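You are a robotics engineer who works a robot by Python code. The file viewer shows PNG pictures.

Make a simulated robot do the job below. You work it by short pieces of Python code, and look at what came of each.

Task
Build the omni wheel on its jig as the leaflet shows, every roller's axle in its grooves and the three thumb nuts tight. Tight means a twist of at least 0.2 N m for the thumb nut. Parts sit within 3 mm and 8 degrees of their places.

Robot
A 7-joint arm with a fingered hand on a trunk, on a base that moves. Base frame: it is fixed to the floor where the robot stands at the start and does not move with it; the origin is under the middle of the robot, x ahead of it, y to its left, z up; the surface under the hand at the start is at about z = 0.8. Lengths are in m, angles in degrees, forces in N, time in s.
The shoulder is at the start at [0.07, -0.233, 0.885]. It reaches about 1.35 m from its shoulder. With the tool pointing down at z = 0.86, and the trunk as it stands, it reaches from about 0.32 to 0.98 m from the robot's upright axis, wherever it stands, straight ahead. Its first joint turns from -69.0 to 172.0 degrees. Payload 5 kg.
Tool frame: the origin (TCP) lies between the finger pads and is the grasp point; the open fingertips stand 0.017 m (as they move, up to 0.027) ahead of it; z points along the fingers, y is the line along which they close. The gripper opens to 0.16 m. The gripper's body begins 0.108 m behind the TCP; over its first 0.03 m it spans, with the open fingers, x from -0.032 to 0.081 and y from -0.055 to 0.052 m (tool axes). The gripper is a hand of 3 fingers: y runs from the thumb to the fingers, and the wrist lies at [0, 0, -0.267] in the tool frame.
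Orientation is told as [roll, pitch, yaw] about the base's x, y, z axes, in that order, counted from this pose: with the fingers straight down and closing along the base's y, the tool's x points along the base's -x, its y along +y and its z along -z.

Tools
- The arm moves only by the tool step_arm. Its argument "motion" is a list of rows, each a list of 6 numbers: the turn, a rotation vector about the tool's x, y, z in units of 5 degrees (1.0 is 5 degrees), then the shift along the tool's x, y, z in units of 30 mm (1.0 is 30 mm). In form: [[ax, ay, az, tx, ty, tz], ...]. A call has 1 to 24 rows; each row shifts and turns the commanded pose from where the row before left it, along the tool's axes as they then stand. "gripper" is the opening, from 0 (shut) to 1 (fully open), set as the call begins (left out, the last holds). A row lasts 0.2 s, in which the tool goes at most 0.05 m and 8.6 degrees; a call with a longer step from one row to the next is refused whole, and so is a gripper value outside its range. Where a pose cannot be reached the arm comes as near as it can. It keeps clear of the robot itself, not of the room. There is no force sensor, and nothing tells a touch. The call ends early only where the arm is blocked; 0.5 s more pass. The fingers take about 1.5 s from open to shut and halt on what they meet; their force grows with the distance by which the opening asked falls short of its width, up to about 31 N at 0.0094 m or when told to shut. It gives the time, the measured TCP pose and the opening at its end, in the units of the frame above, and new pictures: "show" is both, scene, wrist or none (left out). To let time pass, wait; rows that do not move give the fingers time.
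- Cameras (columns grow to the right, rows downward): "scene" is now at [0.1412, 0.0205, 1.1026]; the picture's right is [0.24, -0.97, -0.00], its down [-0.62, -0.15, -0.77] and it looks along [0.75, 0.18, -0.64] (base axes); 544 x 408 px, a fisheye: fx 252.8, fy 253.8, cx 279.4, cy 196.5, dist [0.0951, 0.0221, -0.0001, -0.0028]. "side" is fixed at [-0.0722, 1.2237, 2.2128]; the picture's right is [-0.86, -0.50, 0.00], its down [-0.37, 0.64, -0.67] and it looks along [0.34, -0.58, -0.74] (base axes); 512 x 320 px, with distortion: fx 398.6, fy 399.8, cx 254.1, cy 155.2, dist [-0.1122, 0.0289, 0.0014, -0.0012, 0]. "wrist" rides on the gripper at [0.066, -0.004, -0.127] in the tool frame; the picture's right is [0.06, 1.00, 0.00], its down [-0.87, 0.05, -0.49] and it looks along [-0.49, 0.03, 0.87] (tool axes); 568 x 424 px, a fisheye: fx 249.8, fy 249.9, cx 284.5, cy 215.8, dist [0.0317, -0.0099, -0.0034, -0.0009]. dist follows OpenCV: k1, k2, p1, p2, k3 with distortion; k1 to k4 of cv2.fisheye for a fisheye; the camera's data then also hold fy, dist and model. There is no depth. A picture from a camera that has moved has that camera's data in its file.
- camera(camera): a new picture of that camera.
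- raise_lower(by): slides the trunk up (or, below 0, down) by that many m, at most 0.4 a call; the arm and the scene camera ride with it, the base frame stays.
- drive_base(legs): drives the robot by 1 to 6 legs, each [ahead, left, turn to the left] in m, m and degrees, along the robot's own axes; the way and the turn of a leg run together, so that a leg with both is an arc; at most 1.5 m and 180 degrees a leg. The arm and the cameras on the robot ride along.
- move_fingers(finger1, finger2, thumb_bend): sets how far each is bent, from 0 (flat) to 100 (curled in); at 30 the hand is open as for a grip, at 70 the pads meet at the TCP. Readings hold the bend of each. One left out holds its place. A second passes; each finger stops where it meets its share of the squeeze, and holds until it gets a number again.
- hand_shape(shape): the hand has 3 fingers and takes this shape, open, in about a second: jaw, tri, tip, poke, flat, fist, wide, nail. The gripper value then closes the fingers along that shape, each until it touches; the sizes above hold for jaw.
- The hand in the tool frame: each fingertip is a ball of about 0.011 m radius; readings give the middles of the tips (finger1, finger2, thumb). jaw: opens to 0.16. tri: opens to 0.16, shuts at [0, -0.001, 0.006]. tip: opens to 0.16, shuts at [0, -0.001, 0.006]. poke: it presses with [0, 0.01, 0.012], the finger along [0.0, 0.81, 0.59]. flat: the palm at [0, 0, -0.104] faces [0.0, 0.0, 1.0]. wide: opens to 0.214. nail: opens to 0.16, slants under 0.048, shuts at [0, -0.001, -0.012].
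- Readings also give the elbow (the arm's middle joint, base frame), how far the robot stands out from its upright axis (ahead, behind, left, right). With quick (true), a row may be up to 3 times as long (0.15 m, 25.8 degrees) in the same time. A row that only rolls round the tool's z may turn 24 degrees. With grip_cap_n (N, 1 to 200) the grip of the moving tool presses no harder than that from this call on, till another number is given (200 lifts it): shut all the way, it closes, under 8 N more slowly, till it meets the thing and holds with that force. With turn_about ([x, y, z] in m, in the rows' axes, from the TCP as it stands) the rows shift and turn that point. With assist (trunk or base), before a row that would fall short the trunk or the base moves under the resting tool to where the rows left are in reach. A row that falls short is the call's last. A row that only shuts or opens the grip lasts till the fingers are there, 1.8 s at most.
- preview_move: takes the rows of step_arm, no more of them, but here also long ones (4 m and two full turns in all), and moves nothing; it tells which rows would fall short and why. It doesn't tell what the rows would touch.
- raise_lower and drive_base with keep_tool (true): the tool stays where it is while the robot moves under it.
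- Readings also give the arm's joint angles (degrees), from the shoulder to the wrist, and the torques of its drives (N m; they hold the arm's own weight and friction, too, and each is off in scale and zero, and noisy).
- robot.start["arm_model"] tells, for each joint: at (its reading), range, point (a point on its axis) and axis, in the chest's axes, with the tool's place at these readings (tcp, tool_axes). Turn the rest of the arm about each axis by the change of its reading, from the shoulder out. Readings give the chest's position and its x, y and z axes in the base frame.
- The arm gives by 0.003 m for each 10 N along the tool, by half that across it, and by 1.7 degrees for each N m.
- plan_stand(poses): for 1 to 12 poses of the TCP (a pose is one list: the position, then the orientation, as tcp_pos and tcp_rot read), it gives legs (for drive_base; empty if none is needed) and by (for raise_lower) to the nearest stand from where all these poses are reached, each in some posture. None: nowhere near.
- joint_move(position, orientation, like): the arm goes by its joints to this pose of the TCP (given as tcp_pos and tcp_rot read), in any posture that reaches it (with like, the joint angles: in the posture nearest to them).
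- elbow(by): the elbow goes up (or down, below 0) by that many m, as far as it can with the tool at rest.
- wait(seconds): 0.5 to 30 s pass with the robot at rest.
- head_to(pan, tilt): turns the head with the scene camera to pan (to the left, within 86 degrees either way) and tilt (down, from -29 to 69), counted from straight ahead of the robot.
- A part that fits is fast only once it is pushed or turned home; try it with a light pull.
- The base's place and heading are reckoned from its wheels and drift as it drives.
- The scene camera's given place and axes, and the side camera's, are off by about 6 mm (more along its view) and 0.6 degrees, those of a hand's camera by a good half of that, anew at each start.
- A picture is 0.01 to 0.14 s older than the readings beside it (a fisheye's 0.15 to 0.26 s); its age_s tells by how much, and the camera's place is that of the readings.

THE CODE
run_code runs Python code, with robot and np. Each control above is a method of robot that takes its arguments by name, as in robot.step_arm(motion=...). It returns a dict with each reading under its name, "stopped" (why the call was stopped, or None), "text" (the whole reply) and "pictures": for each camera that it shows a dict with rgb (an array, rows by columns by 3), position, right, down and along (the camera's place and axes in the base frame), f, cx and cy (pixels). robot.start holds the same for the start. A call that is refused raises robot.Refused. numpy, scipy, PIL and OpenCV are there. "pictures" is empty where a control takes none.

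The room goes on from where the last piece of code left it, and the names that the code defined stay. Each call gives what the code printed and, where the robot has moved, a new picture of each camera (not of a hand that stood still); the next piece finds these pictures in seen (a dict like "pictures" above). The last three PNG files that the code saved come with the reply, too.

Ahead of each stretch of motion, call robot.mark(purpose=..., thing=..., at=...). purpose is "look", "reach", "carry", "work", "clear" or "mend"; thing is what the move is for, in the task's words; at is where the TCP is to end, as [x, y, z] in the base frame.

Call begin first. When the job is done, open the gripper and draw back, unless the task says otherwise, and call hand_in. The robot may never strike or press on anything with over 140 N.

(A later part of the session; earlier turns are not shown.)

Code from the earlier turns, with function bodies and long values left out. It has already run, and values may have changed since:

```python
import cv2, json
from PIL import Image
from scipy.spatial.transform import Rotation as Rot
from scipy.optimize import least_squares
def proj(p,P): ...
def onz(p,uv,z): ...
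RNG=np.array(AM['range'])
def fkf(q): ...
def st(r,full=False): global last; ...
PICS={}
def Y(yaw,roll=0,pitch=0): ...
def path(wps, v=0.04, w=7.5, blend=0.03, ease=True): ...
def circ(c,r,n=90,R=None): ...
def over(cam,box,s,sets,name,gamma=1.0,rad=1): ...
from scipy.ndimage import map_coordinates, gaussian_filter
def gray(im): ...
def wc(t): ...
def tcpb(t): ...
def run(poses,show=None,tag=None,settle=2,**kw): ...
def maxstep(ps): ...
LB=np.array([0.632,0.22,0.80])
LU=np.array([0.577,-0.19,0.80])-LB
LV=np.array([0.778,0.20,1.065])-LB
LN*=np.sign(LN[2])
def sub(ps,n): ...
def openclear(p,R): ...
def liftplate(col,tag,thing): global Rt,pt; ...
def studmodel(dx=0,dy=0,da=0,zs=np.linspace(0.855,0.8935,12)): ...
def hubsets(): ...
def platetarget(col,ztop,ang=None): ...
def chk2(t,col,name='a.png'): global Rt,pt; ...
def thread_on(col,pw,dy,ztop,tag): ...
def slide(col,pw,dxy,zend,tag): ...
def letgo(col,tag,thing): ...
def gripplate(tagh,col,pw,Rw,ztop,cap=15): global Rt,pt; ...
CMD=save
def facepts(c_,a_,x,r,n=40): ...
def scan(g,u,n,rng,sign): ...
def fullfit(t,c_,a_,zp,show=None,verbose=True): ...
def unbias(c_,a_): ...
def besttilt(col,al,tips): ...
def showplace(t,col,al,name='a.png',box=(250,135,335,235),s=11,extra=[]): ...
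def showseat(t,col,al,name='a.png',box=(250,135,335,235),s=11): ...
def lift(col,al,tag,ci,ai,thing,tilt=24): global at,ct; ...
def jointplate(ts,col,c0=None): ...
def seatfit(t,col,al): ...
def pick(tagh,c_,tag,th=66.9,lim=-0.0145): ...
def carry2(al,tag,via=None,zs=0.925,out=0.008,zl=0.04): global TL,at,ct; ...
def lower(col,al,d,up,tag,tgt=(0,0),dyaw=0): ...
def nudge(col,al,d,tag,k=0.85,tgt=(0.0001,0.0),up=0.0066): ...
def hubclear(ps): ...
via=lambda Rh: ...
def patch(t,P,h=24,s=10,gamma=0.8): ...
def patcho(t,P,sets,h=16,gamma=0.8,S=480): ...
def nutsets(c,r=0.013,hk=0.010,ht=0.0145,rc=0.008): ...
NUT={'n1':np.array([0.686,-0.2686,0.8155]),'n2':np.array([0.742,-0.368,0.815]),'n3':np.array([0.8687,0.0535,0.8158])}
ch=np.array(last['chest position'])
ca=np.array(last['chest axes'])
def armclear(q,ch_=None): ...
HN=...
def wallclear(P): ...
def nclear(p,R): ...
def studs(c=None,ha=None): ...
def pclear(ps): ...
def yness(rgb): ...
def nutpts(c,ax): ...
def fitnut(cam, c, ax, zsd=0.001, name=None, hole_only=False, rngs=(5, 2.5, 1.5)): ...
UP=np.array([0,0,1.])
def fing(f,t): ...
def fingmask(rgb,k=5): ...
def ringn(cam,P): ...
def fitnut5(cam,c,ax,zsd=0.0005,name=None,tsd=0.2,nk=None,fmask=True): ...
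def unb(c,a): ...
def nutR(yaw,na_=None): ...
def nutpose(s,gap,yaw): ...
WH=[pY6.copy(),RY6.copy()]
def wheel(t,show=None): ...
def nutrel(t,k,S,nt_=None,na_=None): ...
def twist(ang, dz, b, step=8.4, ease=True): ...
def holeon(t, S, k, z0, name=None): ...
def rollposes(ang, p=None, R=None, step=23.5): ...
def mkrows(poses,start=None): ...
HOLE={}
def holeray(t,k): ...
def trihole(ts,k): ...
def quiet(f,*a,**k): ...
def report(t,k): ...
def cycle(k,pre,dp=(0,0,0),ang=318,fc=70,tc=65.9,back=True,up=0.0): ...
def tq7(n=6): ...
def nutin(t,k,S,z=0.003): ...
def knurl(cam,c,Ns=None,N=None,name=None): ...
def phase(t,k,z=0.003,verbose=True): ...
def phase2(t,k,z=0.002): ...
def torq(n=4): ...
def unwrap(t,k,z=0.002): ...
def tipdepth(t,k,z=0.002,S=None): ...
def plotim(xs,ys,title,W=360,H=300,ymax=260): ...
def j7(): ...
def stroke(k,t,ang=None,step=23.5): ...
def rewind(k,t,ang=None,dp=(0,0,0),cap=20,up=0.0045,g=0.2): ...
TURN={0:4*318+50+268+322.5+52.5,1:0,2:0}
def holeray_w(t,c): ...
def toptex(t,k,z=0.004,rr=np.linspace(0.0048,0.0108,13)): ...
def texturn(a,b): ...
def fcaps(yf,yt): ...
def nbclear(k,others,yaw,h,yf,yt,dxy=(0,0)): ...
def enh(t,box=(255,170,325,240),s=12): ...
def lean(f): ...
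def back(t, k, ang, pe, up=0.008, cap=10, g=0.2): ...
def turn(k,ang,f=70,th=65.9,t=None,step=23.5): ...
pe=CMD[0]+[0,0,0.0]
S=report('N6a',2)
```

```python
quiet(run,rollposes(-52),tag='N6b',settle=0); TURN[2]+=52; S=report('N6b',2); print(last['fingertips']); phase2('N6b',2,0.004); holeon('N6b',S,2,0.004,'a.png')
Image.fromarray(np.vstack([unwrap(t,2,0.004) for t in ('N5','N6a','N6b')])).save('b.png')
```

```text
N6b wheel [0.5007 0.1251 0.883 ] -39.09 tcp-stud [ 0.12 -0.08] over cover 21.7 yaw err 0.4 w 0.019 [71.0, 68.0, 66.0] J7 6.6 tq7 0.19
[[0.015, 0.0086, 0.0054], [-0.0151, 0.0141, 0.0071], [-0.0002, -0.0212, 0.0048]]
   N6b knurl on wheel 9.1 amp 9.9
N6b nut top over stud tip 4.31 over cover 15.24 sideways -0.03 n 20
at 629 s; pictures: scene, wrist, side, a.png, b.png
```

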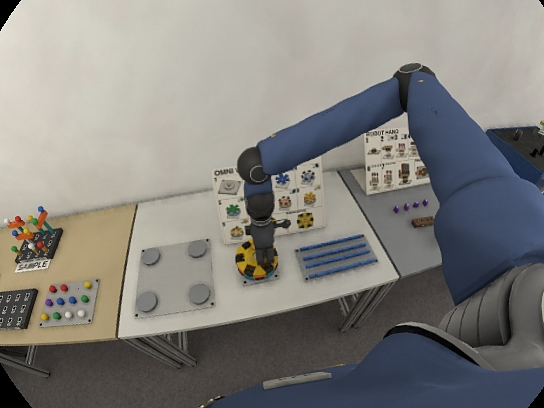

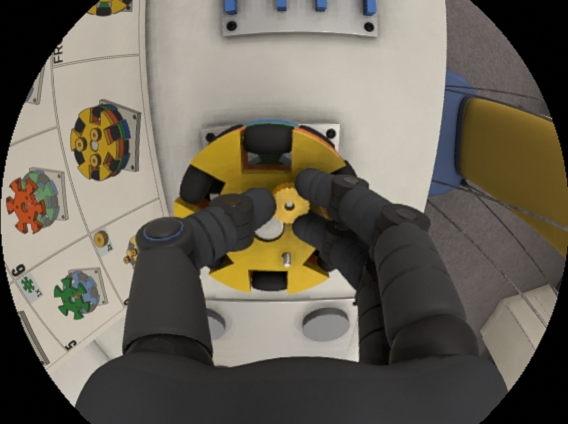

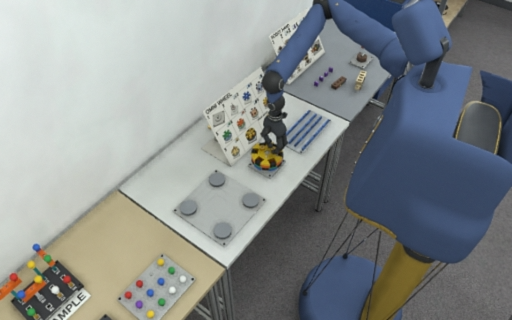

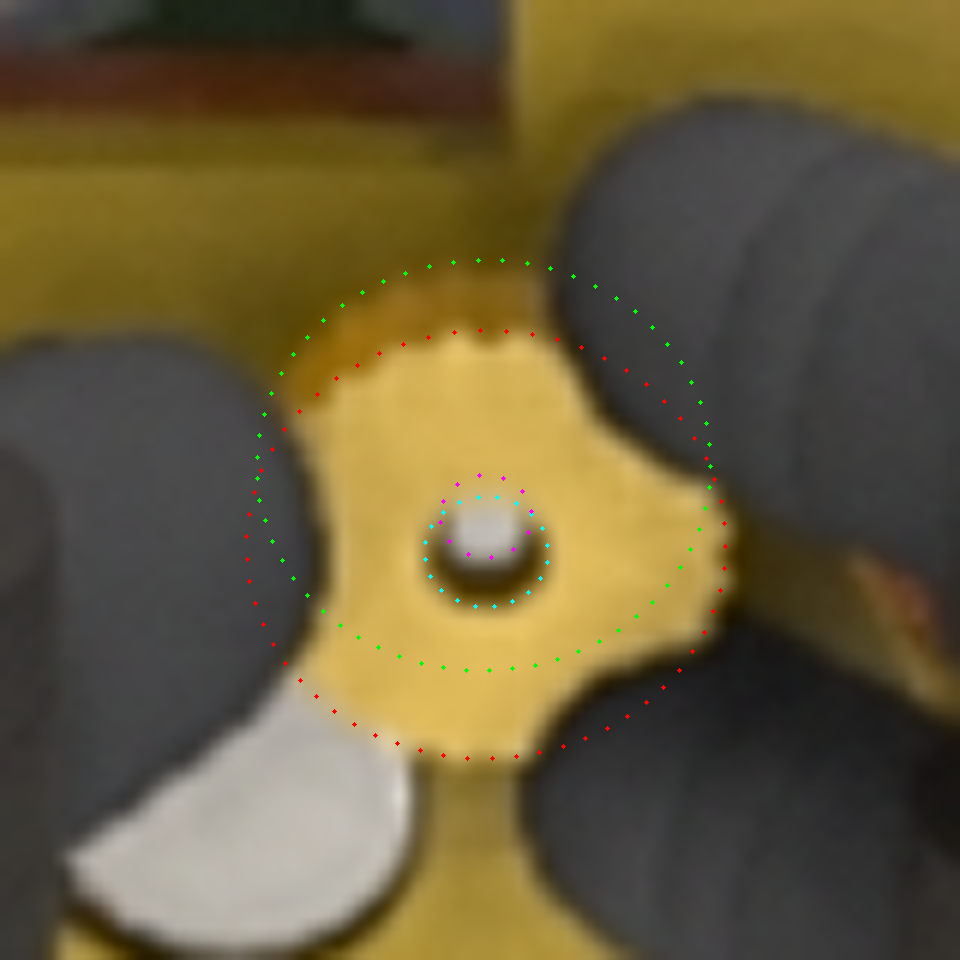

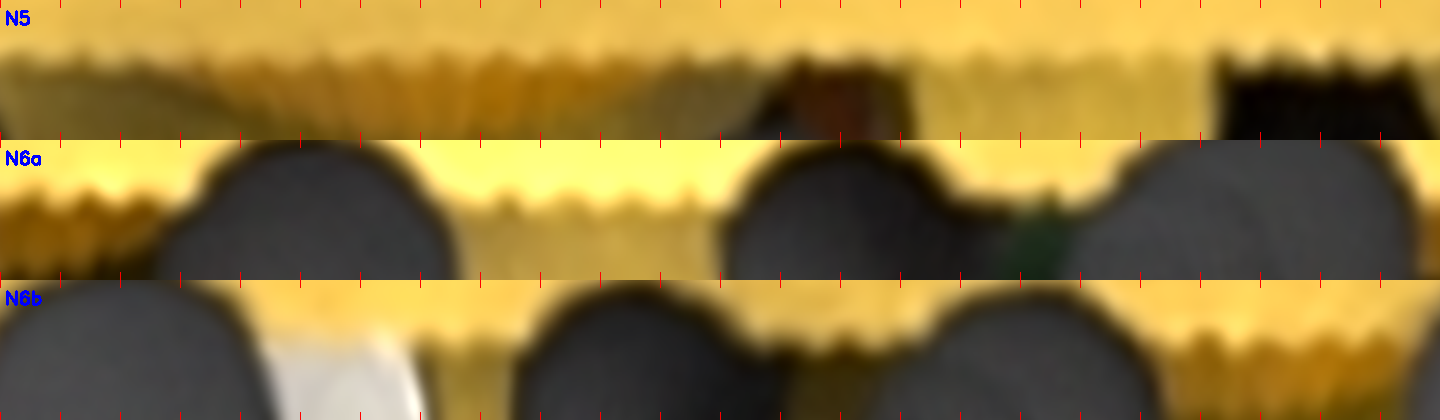

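```python
quiet(run,rollposes(-82.5),tag='N6c',settle=0); TURN[2]+=82.5; S=report('N6c',2); print(last['fingertips'],last['tcp_pos']); phase2('N6c',2,0.004); holeon('N6c',S,2,0.004,'a.png')
Image.fromarray(np.vstack([unwrap(t,2,0.004) for t in ('N5','N6a','N6b','N6c')])).save('b.png')
```

```text
N6c wheel [0.5017 0.1247 0.8823] -40.8 tcp-stud [ 1.95 -0.45] over cover 21.2 yaw err -0.21 w 0.0224 [68.0, 71.0, 66.0] J7 89.4 tq7 0.22
[[0.015, 0.0151, 0.0082], [-0.0148, 0.0077, 0.0057], [0.0006, -0.02, 0.0053]] [0.483, 0.1012, 0.9032]
   N6c knurl on wheel 9.3 amp 5.1
N6c nut top over stud tip 4.55 over cover 15.48 sideways 0.4 n 24
at 631 s; pictures: scene, wrist, side, a.png, b.png
```

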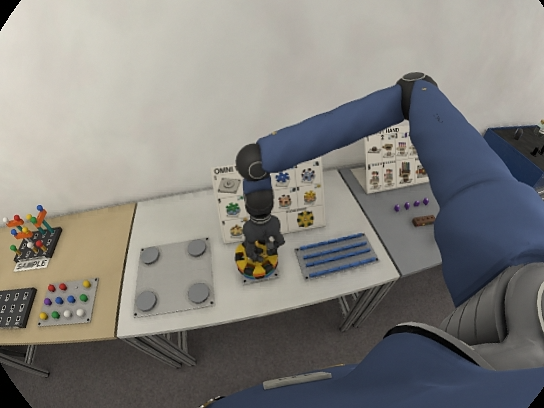

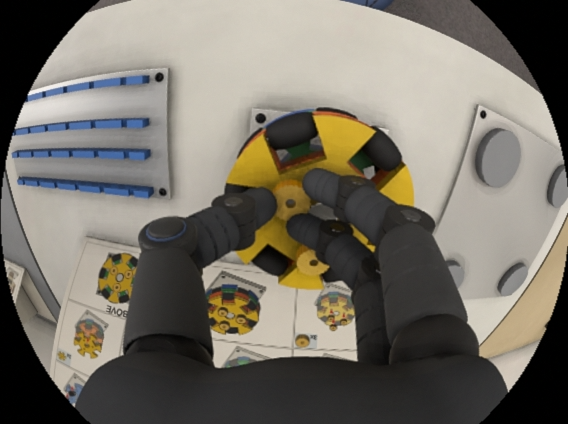

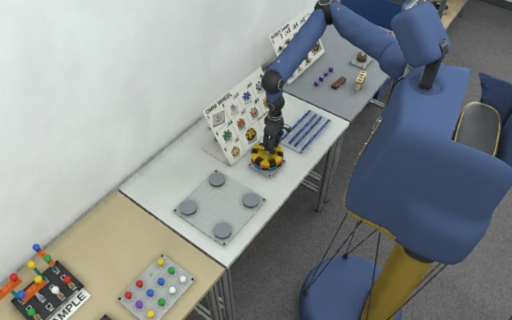

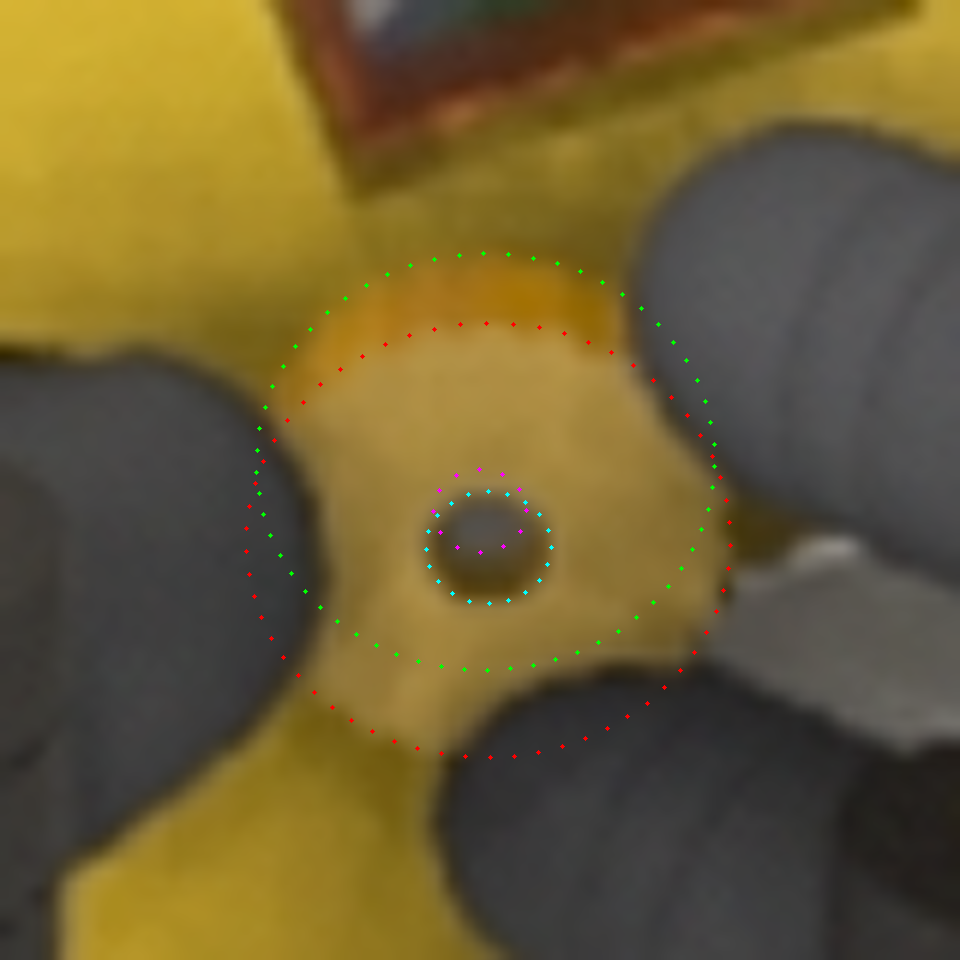

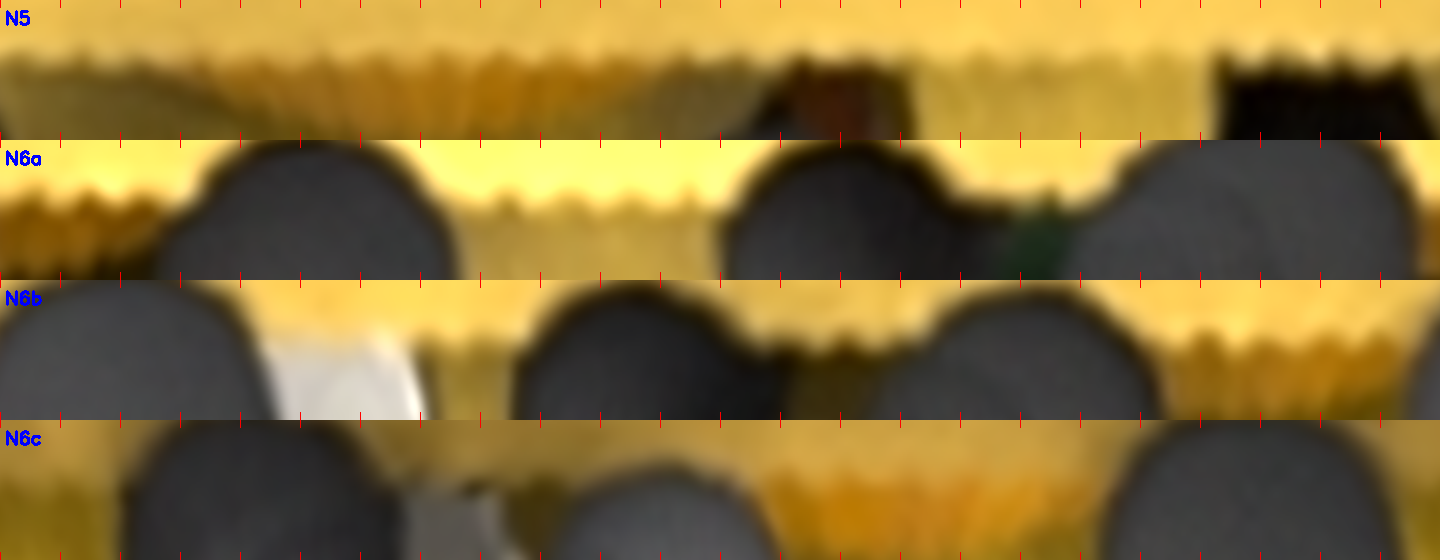

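```python
seen_={}
for t,d in PICS.items():
    r=d.get('r')
    if r and 'shape' in r: seen_.setdefault(r['shape'],[]).append((t,r['grip_width'],r['bend'],r['fingertips']))
for k,v in seen_.items():
    print(k,len(v))
    if k not in ('fingers',):
        v=sorted(v,key=lambda x:x[1])
        for x in [v[int(i)] for i in np.linspace(0,len(v)-1,min(8,len(v)))]: print('    ',x)
print(robot.start.keys())
import json
print(robot.start['arm_model'] if 'arm_model' in robot.start else '')
```

```text
fingers 173
jaw 71
     ('h9', 0.0066, [68.0, 68.0, 68.0], [[0.0145, 0.0142, 0.0063], [-0.0147, 0.0138, 0.0053], [-0.0005, -0.0144, 0.0048]])
     ('r2', 0.0221, [65.0, 65.0, 65.0], [[0.0151, 0.0211, 0.006], [-0.0147, 0.0208, 0.0057], [-0.0005, -0.0214, 0.0038]])
     ('I5', 0.0322, [62.0, 62.0, 62.0], [[0.0147, 0.0274, 0.0054], [-0.015, 0.0258, 0.006], [-0.0004, -0.0276, 0.0058]])
     ('m1', 0.0466, [58.0, 58.0, 58.0], [[0.0152, 0.0344, 0.0073], [-0.0152, 0.0358, 0.0073], [-0.0009, -0.0354, 0.0051]])
     ('h2', 0.0976, [45.0, 45.0, 46.0], [[0.0151, 0.0603, 0.007], [-0.0151, 0.0606, 0.0061], [0.0, -0.062, 0.0053]])
     ('b7', 0.1376, [36.0, 36.0, 36.0], [[0.0146, 0.0785, 0.0056], [-0.0149, 0.0786, 0.0068], [0.0001, -0.081, 0.0058]])
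     ('D5', 0.1389, [36.0, 36.0, 35.0], [[0.015, 0.0772, 0.0069], [-0.0147, 0.0781, 0.0074], [0.0, -0.083, 0.0059]])
     ('b2', 0.1601, [30.0, 30.0, 27.0], [[0.0148, 0.0913, 0.0069], [-0.0154, 0.0899, 0.0072], [0.0002, -0.0921, 0.0054]])
nail 2
     ('r0', 0.0434, [67.0, 67.0, 44.0], [[0.0155, 0.0274, -0.011], [-0.0154, 0.0273, -0.0121], [0.0, -0.033, -0.0133]])
     ('b9', 0.1592, [30.0, 30.0, 30.0], [[0.0151, 0.0912, 0.0062], [-0.015, 0.0908, 0.0065], [0.0001, -0.092, 0.0053]])
dict_keys(['stopped', 'text', 'time_s', 'tcp_pos', 'tcp_rot', 'grip_width', 'shape', 'bend', 'fingertips', 'joint angles', 'joint torques', 'elbow', 'trunk travel left (down, up)', 'robot x, y, heading', 'stands out', 'chest position', 'chest axes', 'head pan, tilt', 'pictures', 'arm_model'])
{'at': [159.09, -10.85, -138.77, 67.9, -83.16, 83.95, 48.92], 'range': [[-66.0, 170.0], [-23.0, 147.0], [-147.0, 147.0], [2.0, 144.0], [-84.0, 84.0], [-115.0, 115.0], [-172.0, 172.0]], 'point': [[0.067, -0.1446, 0.0009], [0.067, -0.2325, 0.0009], [0.1255, -0.2007, 0.1557], [0.287, -0.1021, 0.5023], [0.6044, 0.1798, 0.5361], [0.6751, 0.1182, 0.5266], [0.6754, 0.1181, 0.4716]], 'axis': [[0.0, -1.0, 0.0007], [0.9353, -0.0003, -0.3538], [0.3475, 0.1889, 0.9185], [-0.6665, 0.7387, 0.1002], [0.0737, -0.0685, 0.9949], [0.6572, 0.7537, 0.0032], [0.0058, -0.0008, -1.0]], 'slides': [False, False, False, False, False, False, False], 'tcp': [0.6766, 0.118, 0.2599], 'tool_axes': [[-1.0, 0.0001, -0.0058], [0.0001, 1.0, -0.0008], [0.0058, -0.0008, -1.0]]}
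at 631 s; pictures: none, as the robot has not moved
```

```python
quiet(run,[(CMD[0]+[-0.0003,0.0002,-0.0005],CMD[1])],grip_cap_n=200)
fing(71.2,67.3)
quiet(run,rollposes(-64.5,step=22),tag='N6d',settle=0); TURN[2]+=64.5; S=report('N6d',2); print(last['fingertips'],last['tcp_pos'])
robot.mark(purpose='clear',thing='thumb nut 2',at=[0.481,0.102,0.913])
p0=CMD[0].copy()
quiet(run,[(p0+[0,0,0.002],CMD[1]),(p0+[0,0,0.006],CMD[1]),(p0+[0,0,0.010],CMD[1])],gripper=0.2,tag='N7',settle=1); S=report('N7',2); phase2('N7',2,0.004); holeon('N7',S,2,0.004,'a.png')
Image.fromarray(np.vstack([unwrap(t,2,0.004) for t in ('N6b','N6c','N6d','N7')])).save('b.png')
```

```text
t 632.6 pos [0.4812, 0.1025, 0.9032] rot [-0.1, -0.1, -4.4] w 0.0176 stopped None q [90.5, 35.7, -111.4, 122.4, -72.0, -11.1, 89.3]
    [[0.0148, 0.0097, 0.0062], [-0.0145, 0.0106, 0.0063], [0.0003, -0.02, 0.0033]] [70.0, 70.0, 65.0]
   N6d wheel [0.5007 0.1247 0.8821] -39.9 tcp-stud [-0.76  2.15] over cover 22.1 yaw err 0.23 w 0.0122 [72.0, 70.0, 65.0] J7 153.5 tq7 0.21
[[0.0142, 0.0053, 0.0049], [-0.0148, 0.0111, 0.0045], [0.001, -0.0185, 0.0035]] [0.4799, 0.1044, 0.9031]
   N7 wheel [0.5004 0.1254 0.8831] -36.49 tcp-stud [-0.34  0.38] over cover 29.3 yaw err 0.16 w 0.0319 [61.0, 62.0, 62.0] J7 153.9 tq7 0.33
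   N7 knurl on wheel 3.3 amp 5.0
N7 nut top over stud tip 3.6 over cover 14.52 sideways 0.35 n 24
at 635 s; pictures: scene, wrist, side, a.png, b.png
```

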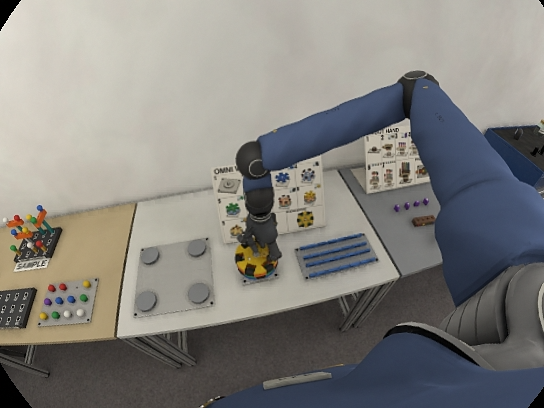

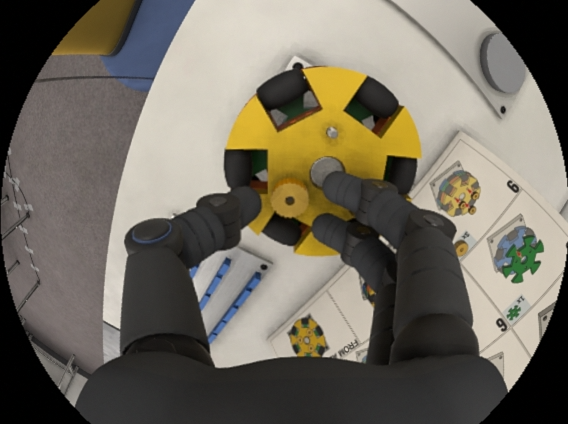

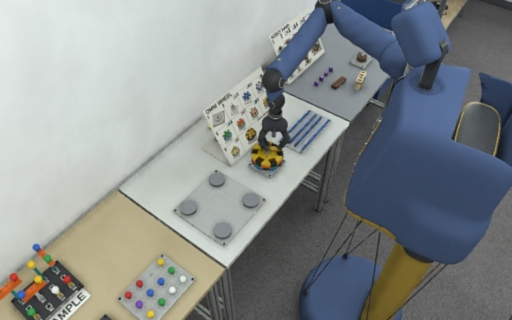

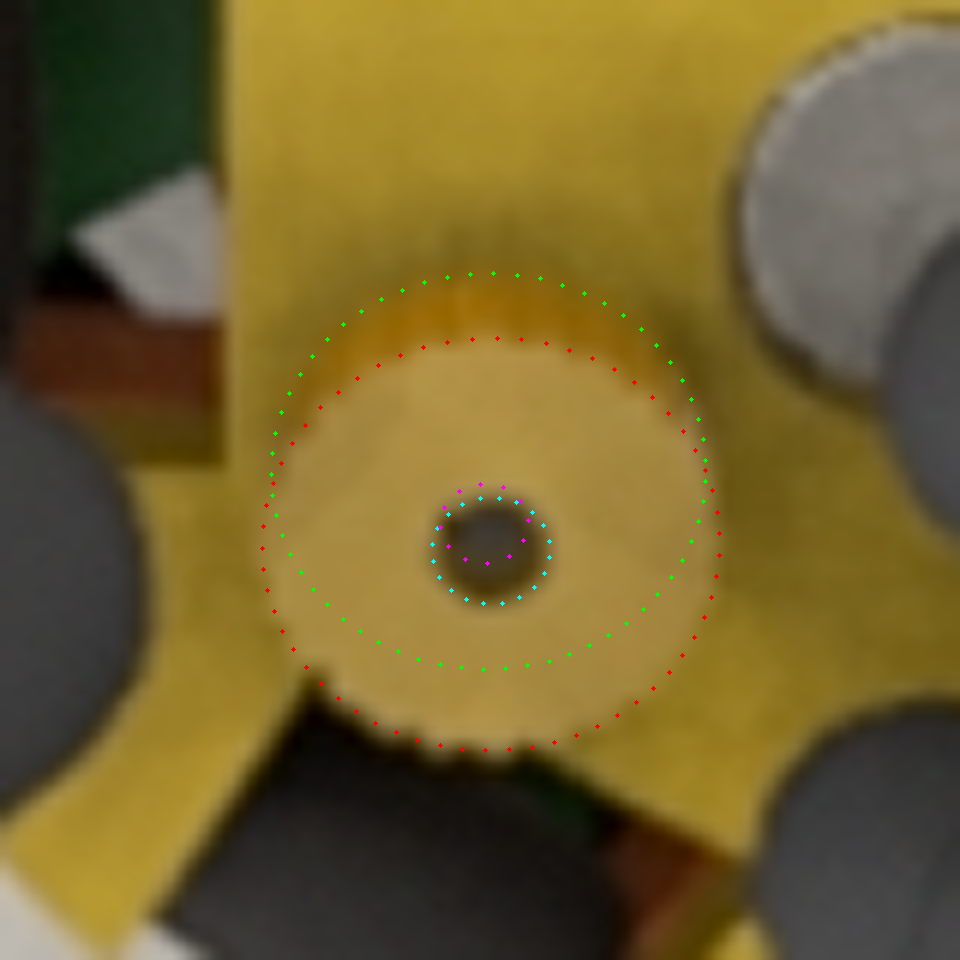

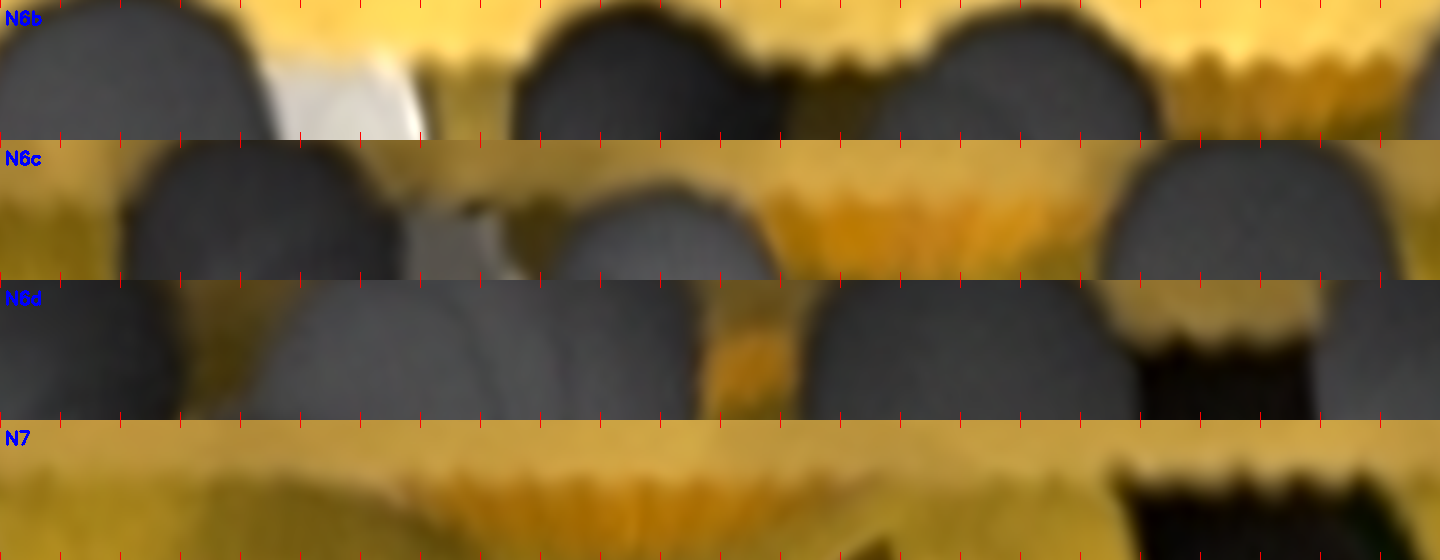

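```python
W0=[WH[0].copy(),WH[1].copy()]
def holeray2(t,k,z=0.004,rad=6):
    S=quiet(wheel,t); cam=wc(t); gg=gaussian_filter(gray(cam['rgb']),0.5); c=S[k]+[0,0,z]
    for rng in (2.5,1.5,1.2):
        uh,nh=ringn(cam,circ(c,0.0033,32)); Eh,sh=scan(gg,uh,nh,rng,1); ok=sh>4
        s=least_squares(lambda y:(((proj(cam,circ(c+np.r_[y[:2]-1,0],0.0033,32))-Eh)*nh).sum(1)+(y[2]-1)*1000)[ok],np.ones(3),x_scale=1e-3,loss='cauchy',f_scale=0.5,diff_step=1e-6); c=c+np.r_[s.x[:2]-1,0]
    o=WH[1].T@(cam['position']-WH[0]); v=WH[1].T@(c-cam['position']); HOLE[t,k]=(o,v/np.linalg.norm(v)); return ok.sum(),round(float(np.median(np.abs(s.fun))),2)
for k,ts in ((0,['N3','N4','N5','N5a','N6a']),(0,['H6','H7','I2','I5','I7','J6','L1']),(2,['N5','N5b','N7','N6c'])):
    print([holeray2(t,k) for t in ts]); trihole(ts,k)
WH[0],WH[1]=W0
ims=[]
for t,k in (('H6',0),('H7',0),('I5',0),('K2',0),('L1',0),('N5',0),('N4',2),('N5',2),('N5b',2),('N6a',2),('N6c',2),('N7',2)):
    S=quiet(wheel,t); u=proj(wc(t),S[k]+[0,0,0.004])[0]; x,y=int(round(u[0])),int(round(u[1])); im=cv2.resize(PICS[t]['wrist']['rgb'][y-10:y+10,x-10:x+10],None,fx=12,fy=12,interpolation=cv2.INTER_CUBIC); cv2.putText(im,t,(4,18),0,0.6,(0,0,255),2); ims.append(im)
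Image.fromarray(np.vstack([np.hstack(ims[:6]),np.hstack(ims[6:])])).save('a.png'); WH[0],WH[1]=W0
```

```text
[(np.int64(32), 0.09), (np.int64(32), 0.09), (np.int64(32), 0.07), (np.int64(32), 0.08), (np.int64(32), 0.08)]
['N3', 'N4', 'N5', 'N5a', 'N6a'] nut top over cover mm 14.95 xy - stud [ 0.42 -0.34] miss [0.06 0.08 0.13 0.1  0.07]
[(np.int64(32), 0.12), (np.int64(32), 0.07), (np.int64(32), 0.08), (np.int64(32), 0.09), (np.int64(32), 0.1), (np.int64(32), 0.07), (np.int64(32), 0.09)]
['H6', 'H7', 'I2', 'I5', 'I7', 'J6', 'L1'] nut top over cover mm 14.73 xy - stud [ 0.08 -0.14] miss [0.14 0.07 0.15 0.17 0.13 0.08 0.24]
[(np.int64(32), 0.06), (np.int64(32), 0.1), (np.int64(32), 0.1), (np.int64(32), 0.06)]
['N5', 'N5b', 'N7', 'N6c'] nut top over cover mm 15.16 xy - stud [-0.15  0.4 ] miss [0.17 0.19 0.06 0.  ]
at 635 s; pictures: a.png
```

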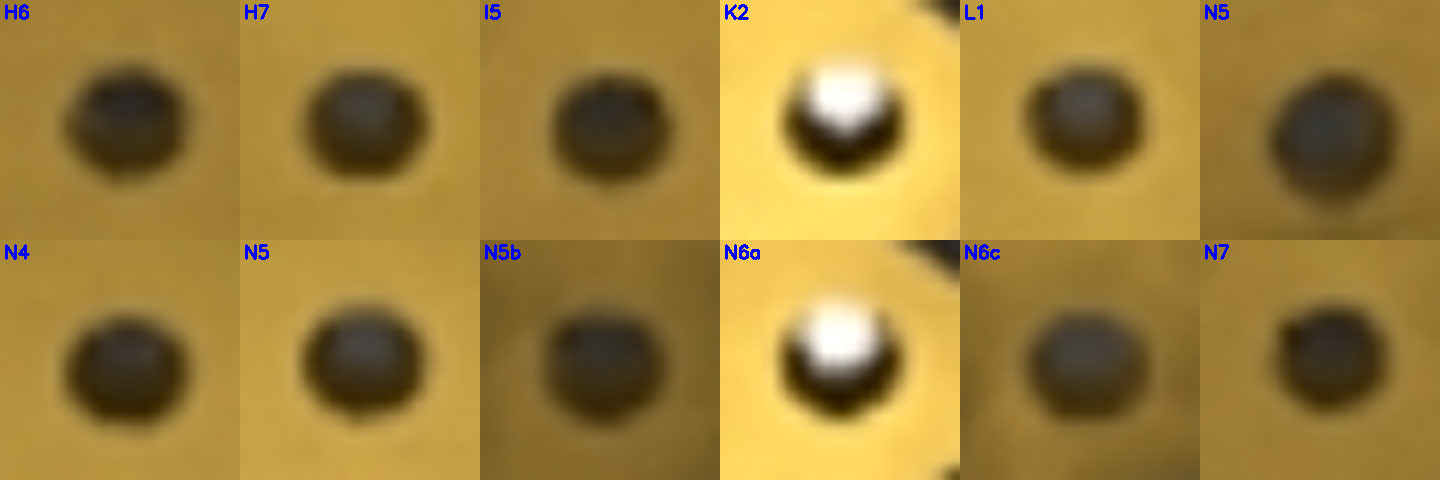

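```python
sd=robot.camera(camera='side')['pictures']['side']; n3=NUT['n3']; print(proj(sd,n3))
a=over(sd,(185,85,265,175),10,[n3],None,1.0,rad=2); Image.fromarray(a).save('a.png')
ims=[cv2.resize(over(wc(t),(0,0,568,424),1,[n3],None,0.8,rad=1),None,fx=1.3,fy=1.3) for t in ('h2','h7','E1','E3')]
Image.fromarray(np.vstack([np.hstack(ims[:2]),np.hstack(ims[2:])])).save('b.png')
```

```text
[[210.6046 124.0828]]
at 635 s; pictures: a.png, b.png
```

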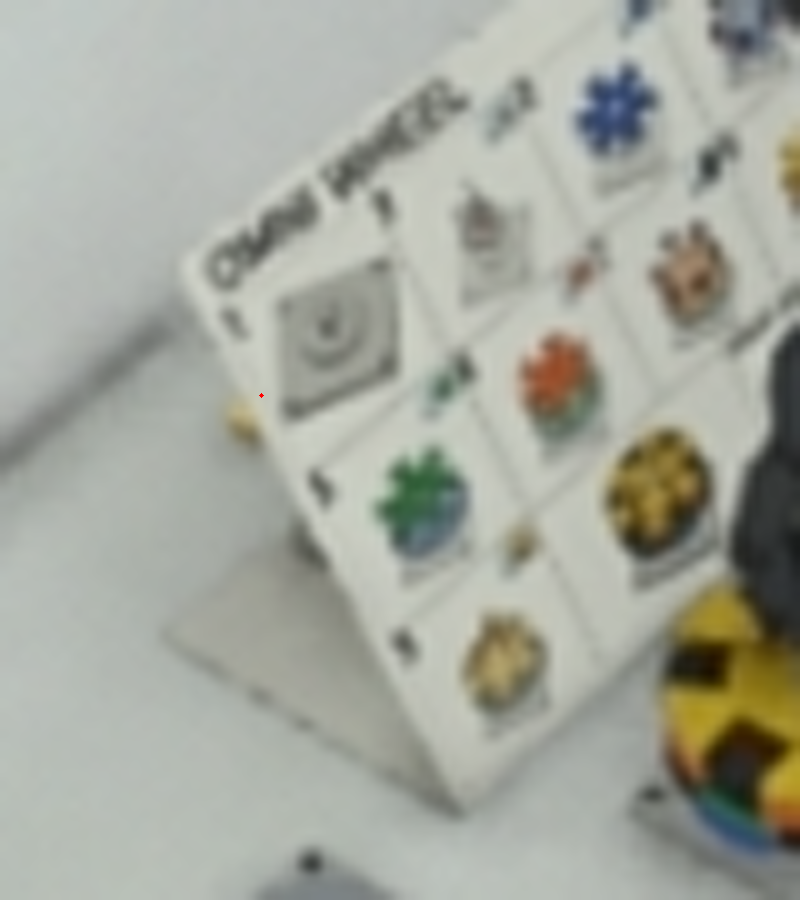

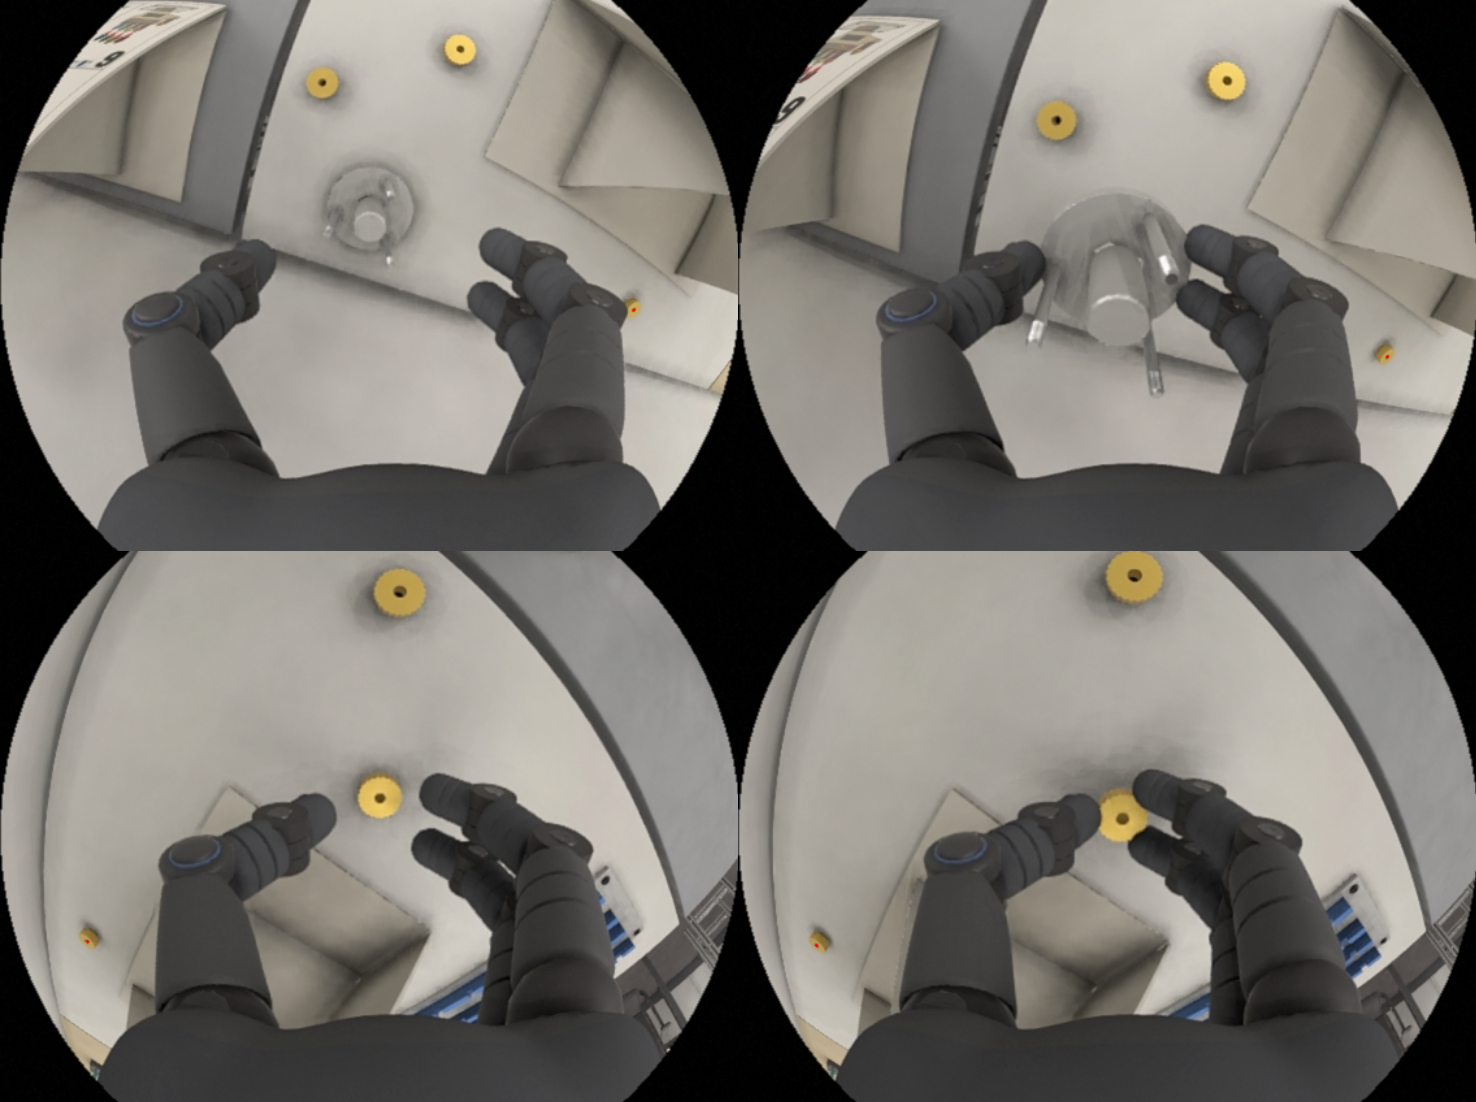

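```python
print(LB,LU,LV,LN); print(ch,last['chest position'],last['joint angles'])
for yaw in (-60,-45,-30,-15,0,15,30,45,60):
    print(yaw,[(z,nclear(np.r_[n3[:2],z],Y(yaw))) for z in (1.10,1.03,0.97,0.93,0.88,0.82)])
def ikfollow(ps,q0,w5=0.0):
    q=np.array(q0,float); out=[]; ch_=np.array(last['chest position'])
    for p,R in ps:
        qp=q.copy()
        def f(x):
            a,b,_,_=fkf(x); return np.r_[(a@ca+ch_-p)*1000,300*Rot.from_matrix((ca.T@b)@R.T).as_rotvec(),0.02*(x-qp)]
        q=least_squares(f,np.clip(q,RNG[:,0]+1e-3,RNG[:,1]-1e-3),bounds=(RNG[:,0],RNG[:,1])).x; out.append(q.copy())
    return out
YP=-25
wps=[(np.array([0.485,0.10,0.96]),Y(-67)),(np.array([0.62,0.085,1.135]),Y(-52)),(np.array([0.868,0.055,1.135]),Y(-35)),(np.array([0.872,0.0535,0.98]),Y(YP-3)),(np.r_[n3[:2],0.87],Y(YP))]
ps=path(wps,v=0.045,w=7.5,blend=0.07); print(len(ps),maxstep(ps)); print([nclear(*x) for x in ps])
qs=ikfollow(ps+[(np.r_[n3[:2],0.82],Y(YP))],last['joint angles']); ch_=np.array(last['chest position'])
for q in qs[::2]+qs[-1:]: print(np.round(q,0),round(armclear(q,ch_)[0]*1e3),np.round(armclear(q,ch_)[1],2))
```

```text
[0.632 0.22  0.8  ] [-0.055 -0.41   0.   ] [ 0.146 -0.02   0.265] [-0.8662  0.1162  0.486 ]
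[-0.0946  0.2353  1.427 ] [-0.0959, 0.2346, 1.413] [91.3, 35.9, -111.1, 122.9, -72.4, -10.3, 153.9]
-60 [(1.1, (79, 20)), (1.03, (45, 20)), (0.97, (44, 20)), (0.93, (30, 20)), (0.88, (44, 20)), (0.82, (66, 20))]
-45 [(1.1, (85, 28)), (1.03, (56, 28)), (0.97, (35, 28)), (0.93, (18, 28)), (0.88, (33, 28)), (0.82, (62, 28))]
-30 [(1.1, (91, 38)), (1.03, (69, 38)), (0.97, (30, 38)), (0.93, (10, 38)), (0.88, (26, 38)), (0.82, (56, 38))]
-15 [(1.1, (90, 43)), (1.03, (81, 43)), (0.97, (28, 43)), (0.93, (7, 43)), (0.88, (24, 43)), (0.82, (53, 43))]
0 [(1.1, (84, 45)), (1.03, (72, 45)), (0.97, (29, 45)), (0.93, (9, 45)), (0.88, (25, 45)), (0.82, (55, 45))]
15 [(1.1, (78, 46)), (1.03, (59, 46)), (0.97, (33, 46)), (0.93, (15, 46)), (0.88, (31, 46)), (0.82, (60, 46))]
30 [(1.1, (72, 37)), (1.03, (48, 37)), (0.97, (35, 37)), (0.93, (22, 37)), (0.88, (39, 37)), (0.82, (66, 37))]
45 [(1.1, (68, 26)), (1.03, (40, 26)), (0.97, (39, 26)), (0.93, (28, 26)), (0.88, (44, 26)), (0.82, (66, 26))]
60 [(1.1, (67, 17)), (1.03, (36, 17)), (0.97, (47, 17)), (0.93, (36, 17)), (0.88, (52, 17)), (0.82, (66, 17))]
19 [ 3.  43.5]
[(135, 407), (143, 395), (137, 369), (131, 343), (125, 318), (114, 290), (97, 257), (73, 219), (53, 177), (51, 135), (60, 94), (75, 62), (83, 42), (81, 36), (70, 36), (38, 38), (12, 39), (20, 40), (30, 41)]
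[  93.   36. -110.  123.  -73.   -8.  153.] 260 [ 0.44 -0.3   1.42]
[  99.   37. -107.  121.  -76.   -0.  146.] 269 [ 0.44 -0.31  1.47]
[ 104.   37. -106.  115.  -79.    7.  135.] 286 [ 0.43 -0.3   1.52]
[ 107.   35. -105.  106.  -81.   12.  122.] 300 [ 0.43 -0.29  1.54]
[ 107.   31. -108.   93.  -81.   14.  106.] 289 [ 0.45 -0.26  1.55]
[ 107.   25. -111.   77.  -80.   18.   90.] 290 [ 0.48 -0.21  1.55]
[ 104.   20. -115.   65.  -78.   20.   78.] 271 [ 0.5  -0.16  1.53]
[ 100.   19. -117.   63.  -73.   18.   74.] 200 [ 0.51 -0.15  1.48]
[  94.   18. -118.   60.  -68.   16.   71.] 126 [ 0.51 -0.14  1.43]
[  90.   17. -120.   58.  -64.   15.   69.] 73 [ 0.52 -0.13  1.39]
[  87.   16. -121.   54.  -62.   15.   68.] 35 [ 0.52 -0.12  1.36]
at 635 s; pictures: none, as the robot has not moved
```

```python
YP=38
wps=[(np.array([0.485,0.10,0.965]),Y(-62)),(np.array([0.63,0.085,1.135]),Y(-22)),(np.array([0.872,0.056,1.135]),Y(24)),(np.array([0.874,0.055,1.03]),Y(YP))]
ps=path(wps,v=0.045,w=7.8,blend=0.07); print(len(ps),maxstep(ps)); print([nclear(*x) for x in ps]); print(np.round([p for p,R in ps[:3]],3))
r=robot.preview_move(motion=mkrows(ps+path([(np.r_[n3[:2],0.82],Y(YP))])[-1:])); print(r['text'][:400])
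assert 'every row is in reach' in r['text'] and min(min(nclear(*x)) for x in ps)>24
robot.mark(purpose='reach',thing='thumb nut 3',at=[float(n3[0]),float(n3[1]),0.820])
run(ps,gripper=0.24,grip_cap_n=10,tag='O0',settle=1)
cam=wc('O0'); E=np.array([LB+LV+LU*f for f in np.linspace(0,1,30)]); Wl=np.array([[0.925+(y+0.3)*0.1,y,0.8] for y in np.linspace(-0.3,0.35,30)])
over(cam,(0,0,568,424),2,[E,Wl,n3],'a.png',0.9,rad=2); print(armclear(last['joint angles'],np.array(last['chest position'])))
```

```text
16 [ 7.5 42.7]
[(136, 408), (146, 399), (140, 375), (134, 352), (128, 330), (121, 307), (105, 278), (83, 243), (61, 205), (51, 166), (52, 127), (66, 87), (79, 54), (72, 35), (57, 28), (48, 26)]
[[0.484 0.103 0.936]
 [0.495 0.099 0.975]
 [0.521 0.096 1.007]]
every row is in reach
fingertips at the last pose, as now bent (base frame): [[0.838, 0.065, 0.813], [0.862, 0.083, 0.813], [0.885, 0.031, 0.815]]
t 639.1 pos [0.8722, 0.0544, 1.0298] rot [-0.4, 0.1, 38.4] w 0.0379 stopped None q [103.8, 17.7, -126.1, 66.0, -65.7, 23.9, 10.9]
   err mm [-1.8 -0.6 -0.2] deg [-0.38 -0.17  0.4 ]
O0 tcp est [0.8728 0.0549 1.0313] minus cmd mm [-1.2 -0.1  1.3] deg [-0.39 -0.17  0.39]
(np.float64(0.21036543262859492), array([ 0.5066, -0.1397,  1.5311]), array([0.869 , 0.0579, 1.3014]))
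at 639 s; pictures: scene, wrist, side, a.png
```

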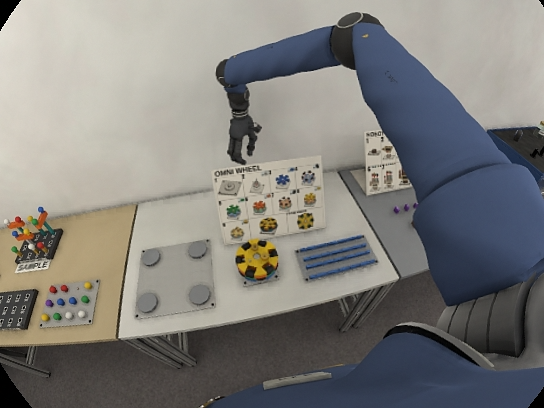

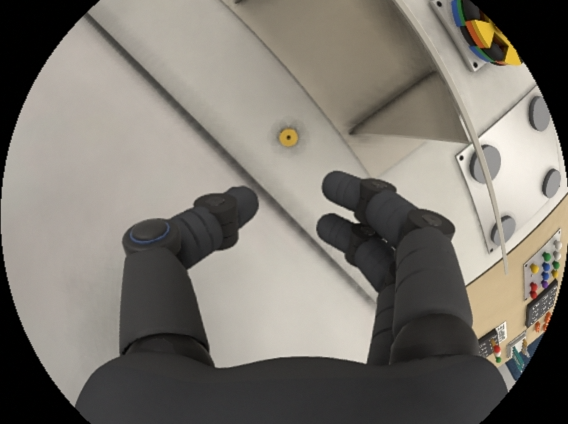

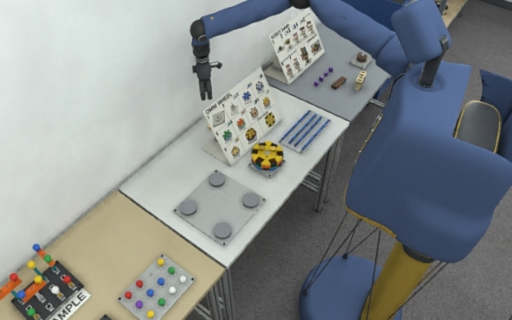

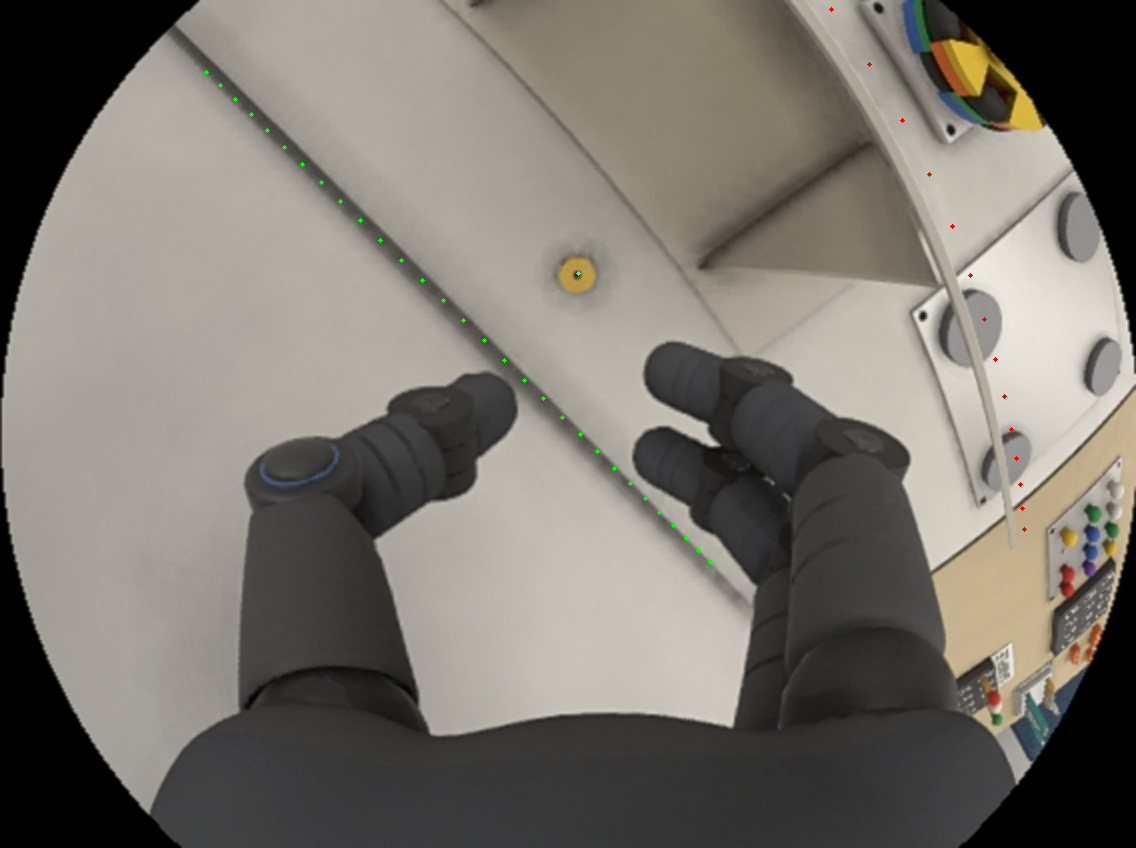

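```python
for u in [(800,10),(866,110),(920,215),(965,320),(995,440),(1012,545)]:
    print(u,np.round(onz(cam,np.array([u])/2.,1.065)[0],3),np.round(onz(cam,np.array([u])/2.,1.055)[0],3),'model x',)
print('model top',LB+LV,LB+LV+LU)
print('strut foot',onz(cam,np.array([[700,266]])/2.,0.803),'base edge',onz(cam,np.array([[600,175],[735,345]])/2.,0.803))
c3=fitnut(cam,n3,UP,0.0005,None,rngs=(3,2,1.5))
P=HN[:,:3]@Y(YP).T+np.r_[n3[:2],0.82]; print(np.round(np.c_[P,HN[:,3]],3))
qs=ikfollow(path([(np.r_[n3[:2],0.82],Y(YP))],v=0.04),last['joint angles']); print(np.round(qs[-1]),armclear(qs[-1],np.array(last['chest position'])))
```

```text
(800, 10) [0.76  0.012 1.065] [0.754 0.013 1.055] model x
(866, 110) [0.764 0.037 1.065] [0.758 0.041 1.055] model x
(920, 215) [0.767 0.065 1.065] [0.762 0.07  1.055] model x
(965, 320) [0.77  0.097 1.065] [0.766 0.105 1.055] model x
(995, 440) [0.777 0.142 1.065] [0.773 0.155 1.055] model x
(1012, 545) [0.785 0.203 1.065] [0.782 0.223 1.055] model x
model top [0.778 0.2   1.065] [ 0.723 -0.21   1.065]
strut foot [[0.8042 0.1168 0.803 ]] base edge [[0.8074 0.0184 0.803 ]
 [0.8265 0.1835 0.803 ]]
nut [0.8704 0.0534 0.8155] n 50 20 med 0.15 hole dr px -0.39
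[[0.843 0.062 0.812 0.01 ]
 [0.867 0.08  0.812 0.01 ]
 [0.886 0.031 0.815 0.012]
 [0.832 0.076 0.831 0.014]
 [0.856 0.094 0.831 0.014]
 [0.821 0.09  0.867 0.015]
 [0.845 0.108 0.867 0.015]
 [0.893 0.023 0.838 0.015]
 [0.906 0.005 0.871 0.018]
 [0.899 0.014 0.905 0.018]
 [0.831 0.077 0.93  0.016]
 [0.855 0.096 0.93  0.016]
 [0.863 0.061 0.955 0.047]
 [0.816 0.004 0.96  0.03 ]
 [0.817 0.038 0.955 0.035]
 [0.869 0.054 1.02  0.045]
 [0.869 0.054 1.087 0.045]]
[  89.   14. -129.   55.  -56.   20.   10.] (np.float64(0.038607252336139014), array([ 0.5237, -0.1066,  1.3877]), array([0.8688, 0.0535, 1.0867]))
at 639 s; pictures: none, as the robot has not moved
```

```python
tgt=np.r_[c3[:2],0.838]+[0.0008,0.0002,-0.001]
ps=path([(np.array([0.877,0.054,0.97]),Y(YP)),(np.array([0.877,0.054,0.895]),Y(YP)),(tgt+[0,0,0.014],Y(YP))],v=0.03,blend=0.03); ps+=[(tgt+[0,0,0.004],Y(YP)),(tgt,Y(YP))]; print([nclear(*x) for x in ps],np.round([p[2] for p,R in ps],3))
run(ps,tag='O1',settle=1); cam=wc('O1'); p_,R_=tcpb('O1')
c3b=fitnut(cam,c3,UP,0.0007,None,rngs=(5,2.5)); c3b=fitnut(cam,c3b,UP,0.0007,'a.png')
A=np.zeros((3,3)); b=np.zeros(3)
for t,c in (('O0',c3),('O1',c3b)):
    cm_=wc(t); v=c-cm_['position']; v/=np.linalg.norm(v); M=np.eye(3)-np.outer(v,v); A+=M; b+=M@cm_['position']
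print('tri',np.linalg.solve(A,b)); c3c=cam['position']+v*(0.815-cam['position'][2])/v[2]; print(c3c,p_,R_.T@(c3c-p_),R_.T@(c3b-p_)); print(armclear(last['joint angles'],np.array(last['chest position'])))
```

```text
[(48, 25), (52, 23), (37, 23), (33, 23), (40, 23), (52, 26), (58, 28), (62, 28), (64, 28)] [1.015 0.985 0.955 0.925 0.896 0.866 0.851 0.841 0.837]
t 641.2 pos [0.869, 0.0532, 0.8379] rot [-0.5, 0.2, 38.3] w 0.0379 stopped None q [89.2, 15.6, -124.1, 56.8, -60.0, 16.6, 7.6]
   err mm [-2.2 -0.4  0.9] deg [-0.52 -0.15  0.3 ]
O1 tcp est [0.8697 0.0532 0.837 ] minus cmd mm [-1.5 -0.4  0. ] deg [-0.47 -0.13  0.34]
nut [0.869  0.0531 0.8138] n 46 20 med 0.2 hole dr px -0.08
nut [0.8691 0.0531 0.8135] n 46 20 med 0.15 hole dr px -0.06
tri [0.8712 0.0547 0.8075]
[0.8686 0.0527 0.815 ] [0.8697 0.0532 0.837 ] [0.0011 0.0005 0.022 ] [0.0005 0.0005 0.0235]
(np.float64(0.05372278032373079), array([ 0.522 , -0.1186,  1.3922]), array([0.8681, 0.0574, 1.1103]))
at 641 s; pictures: scene, wrist, side, a.png
```

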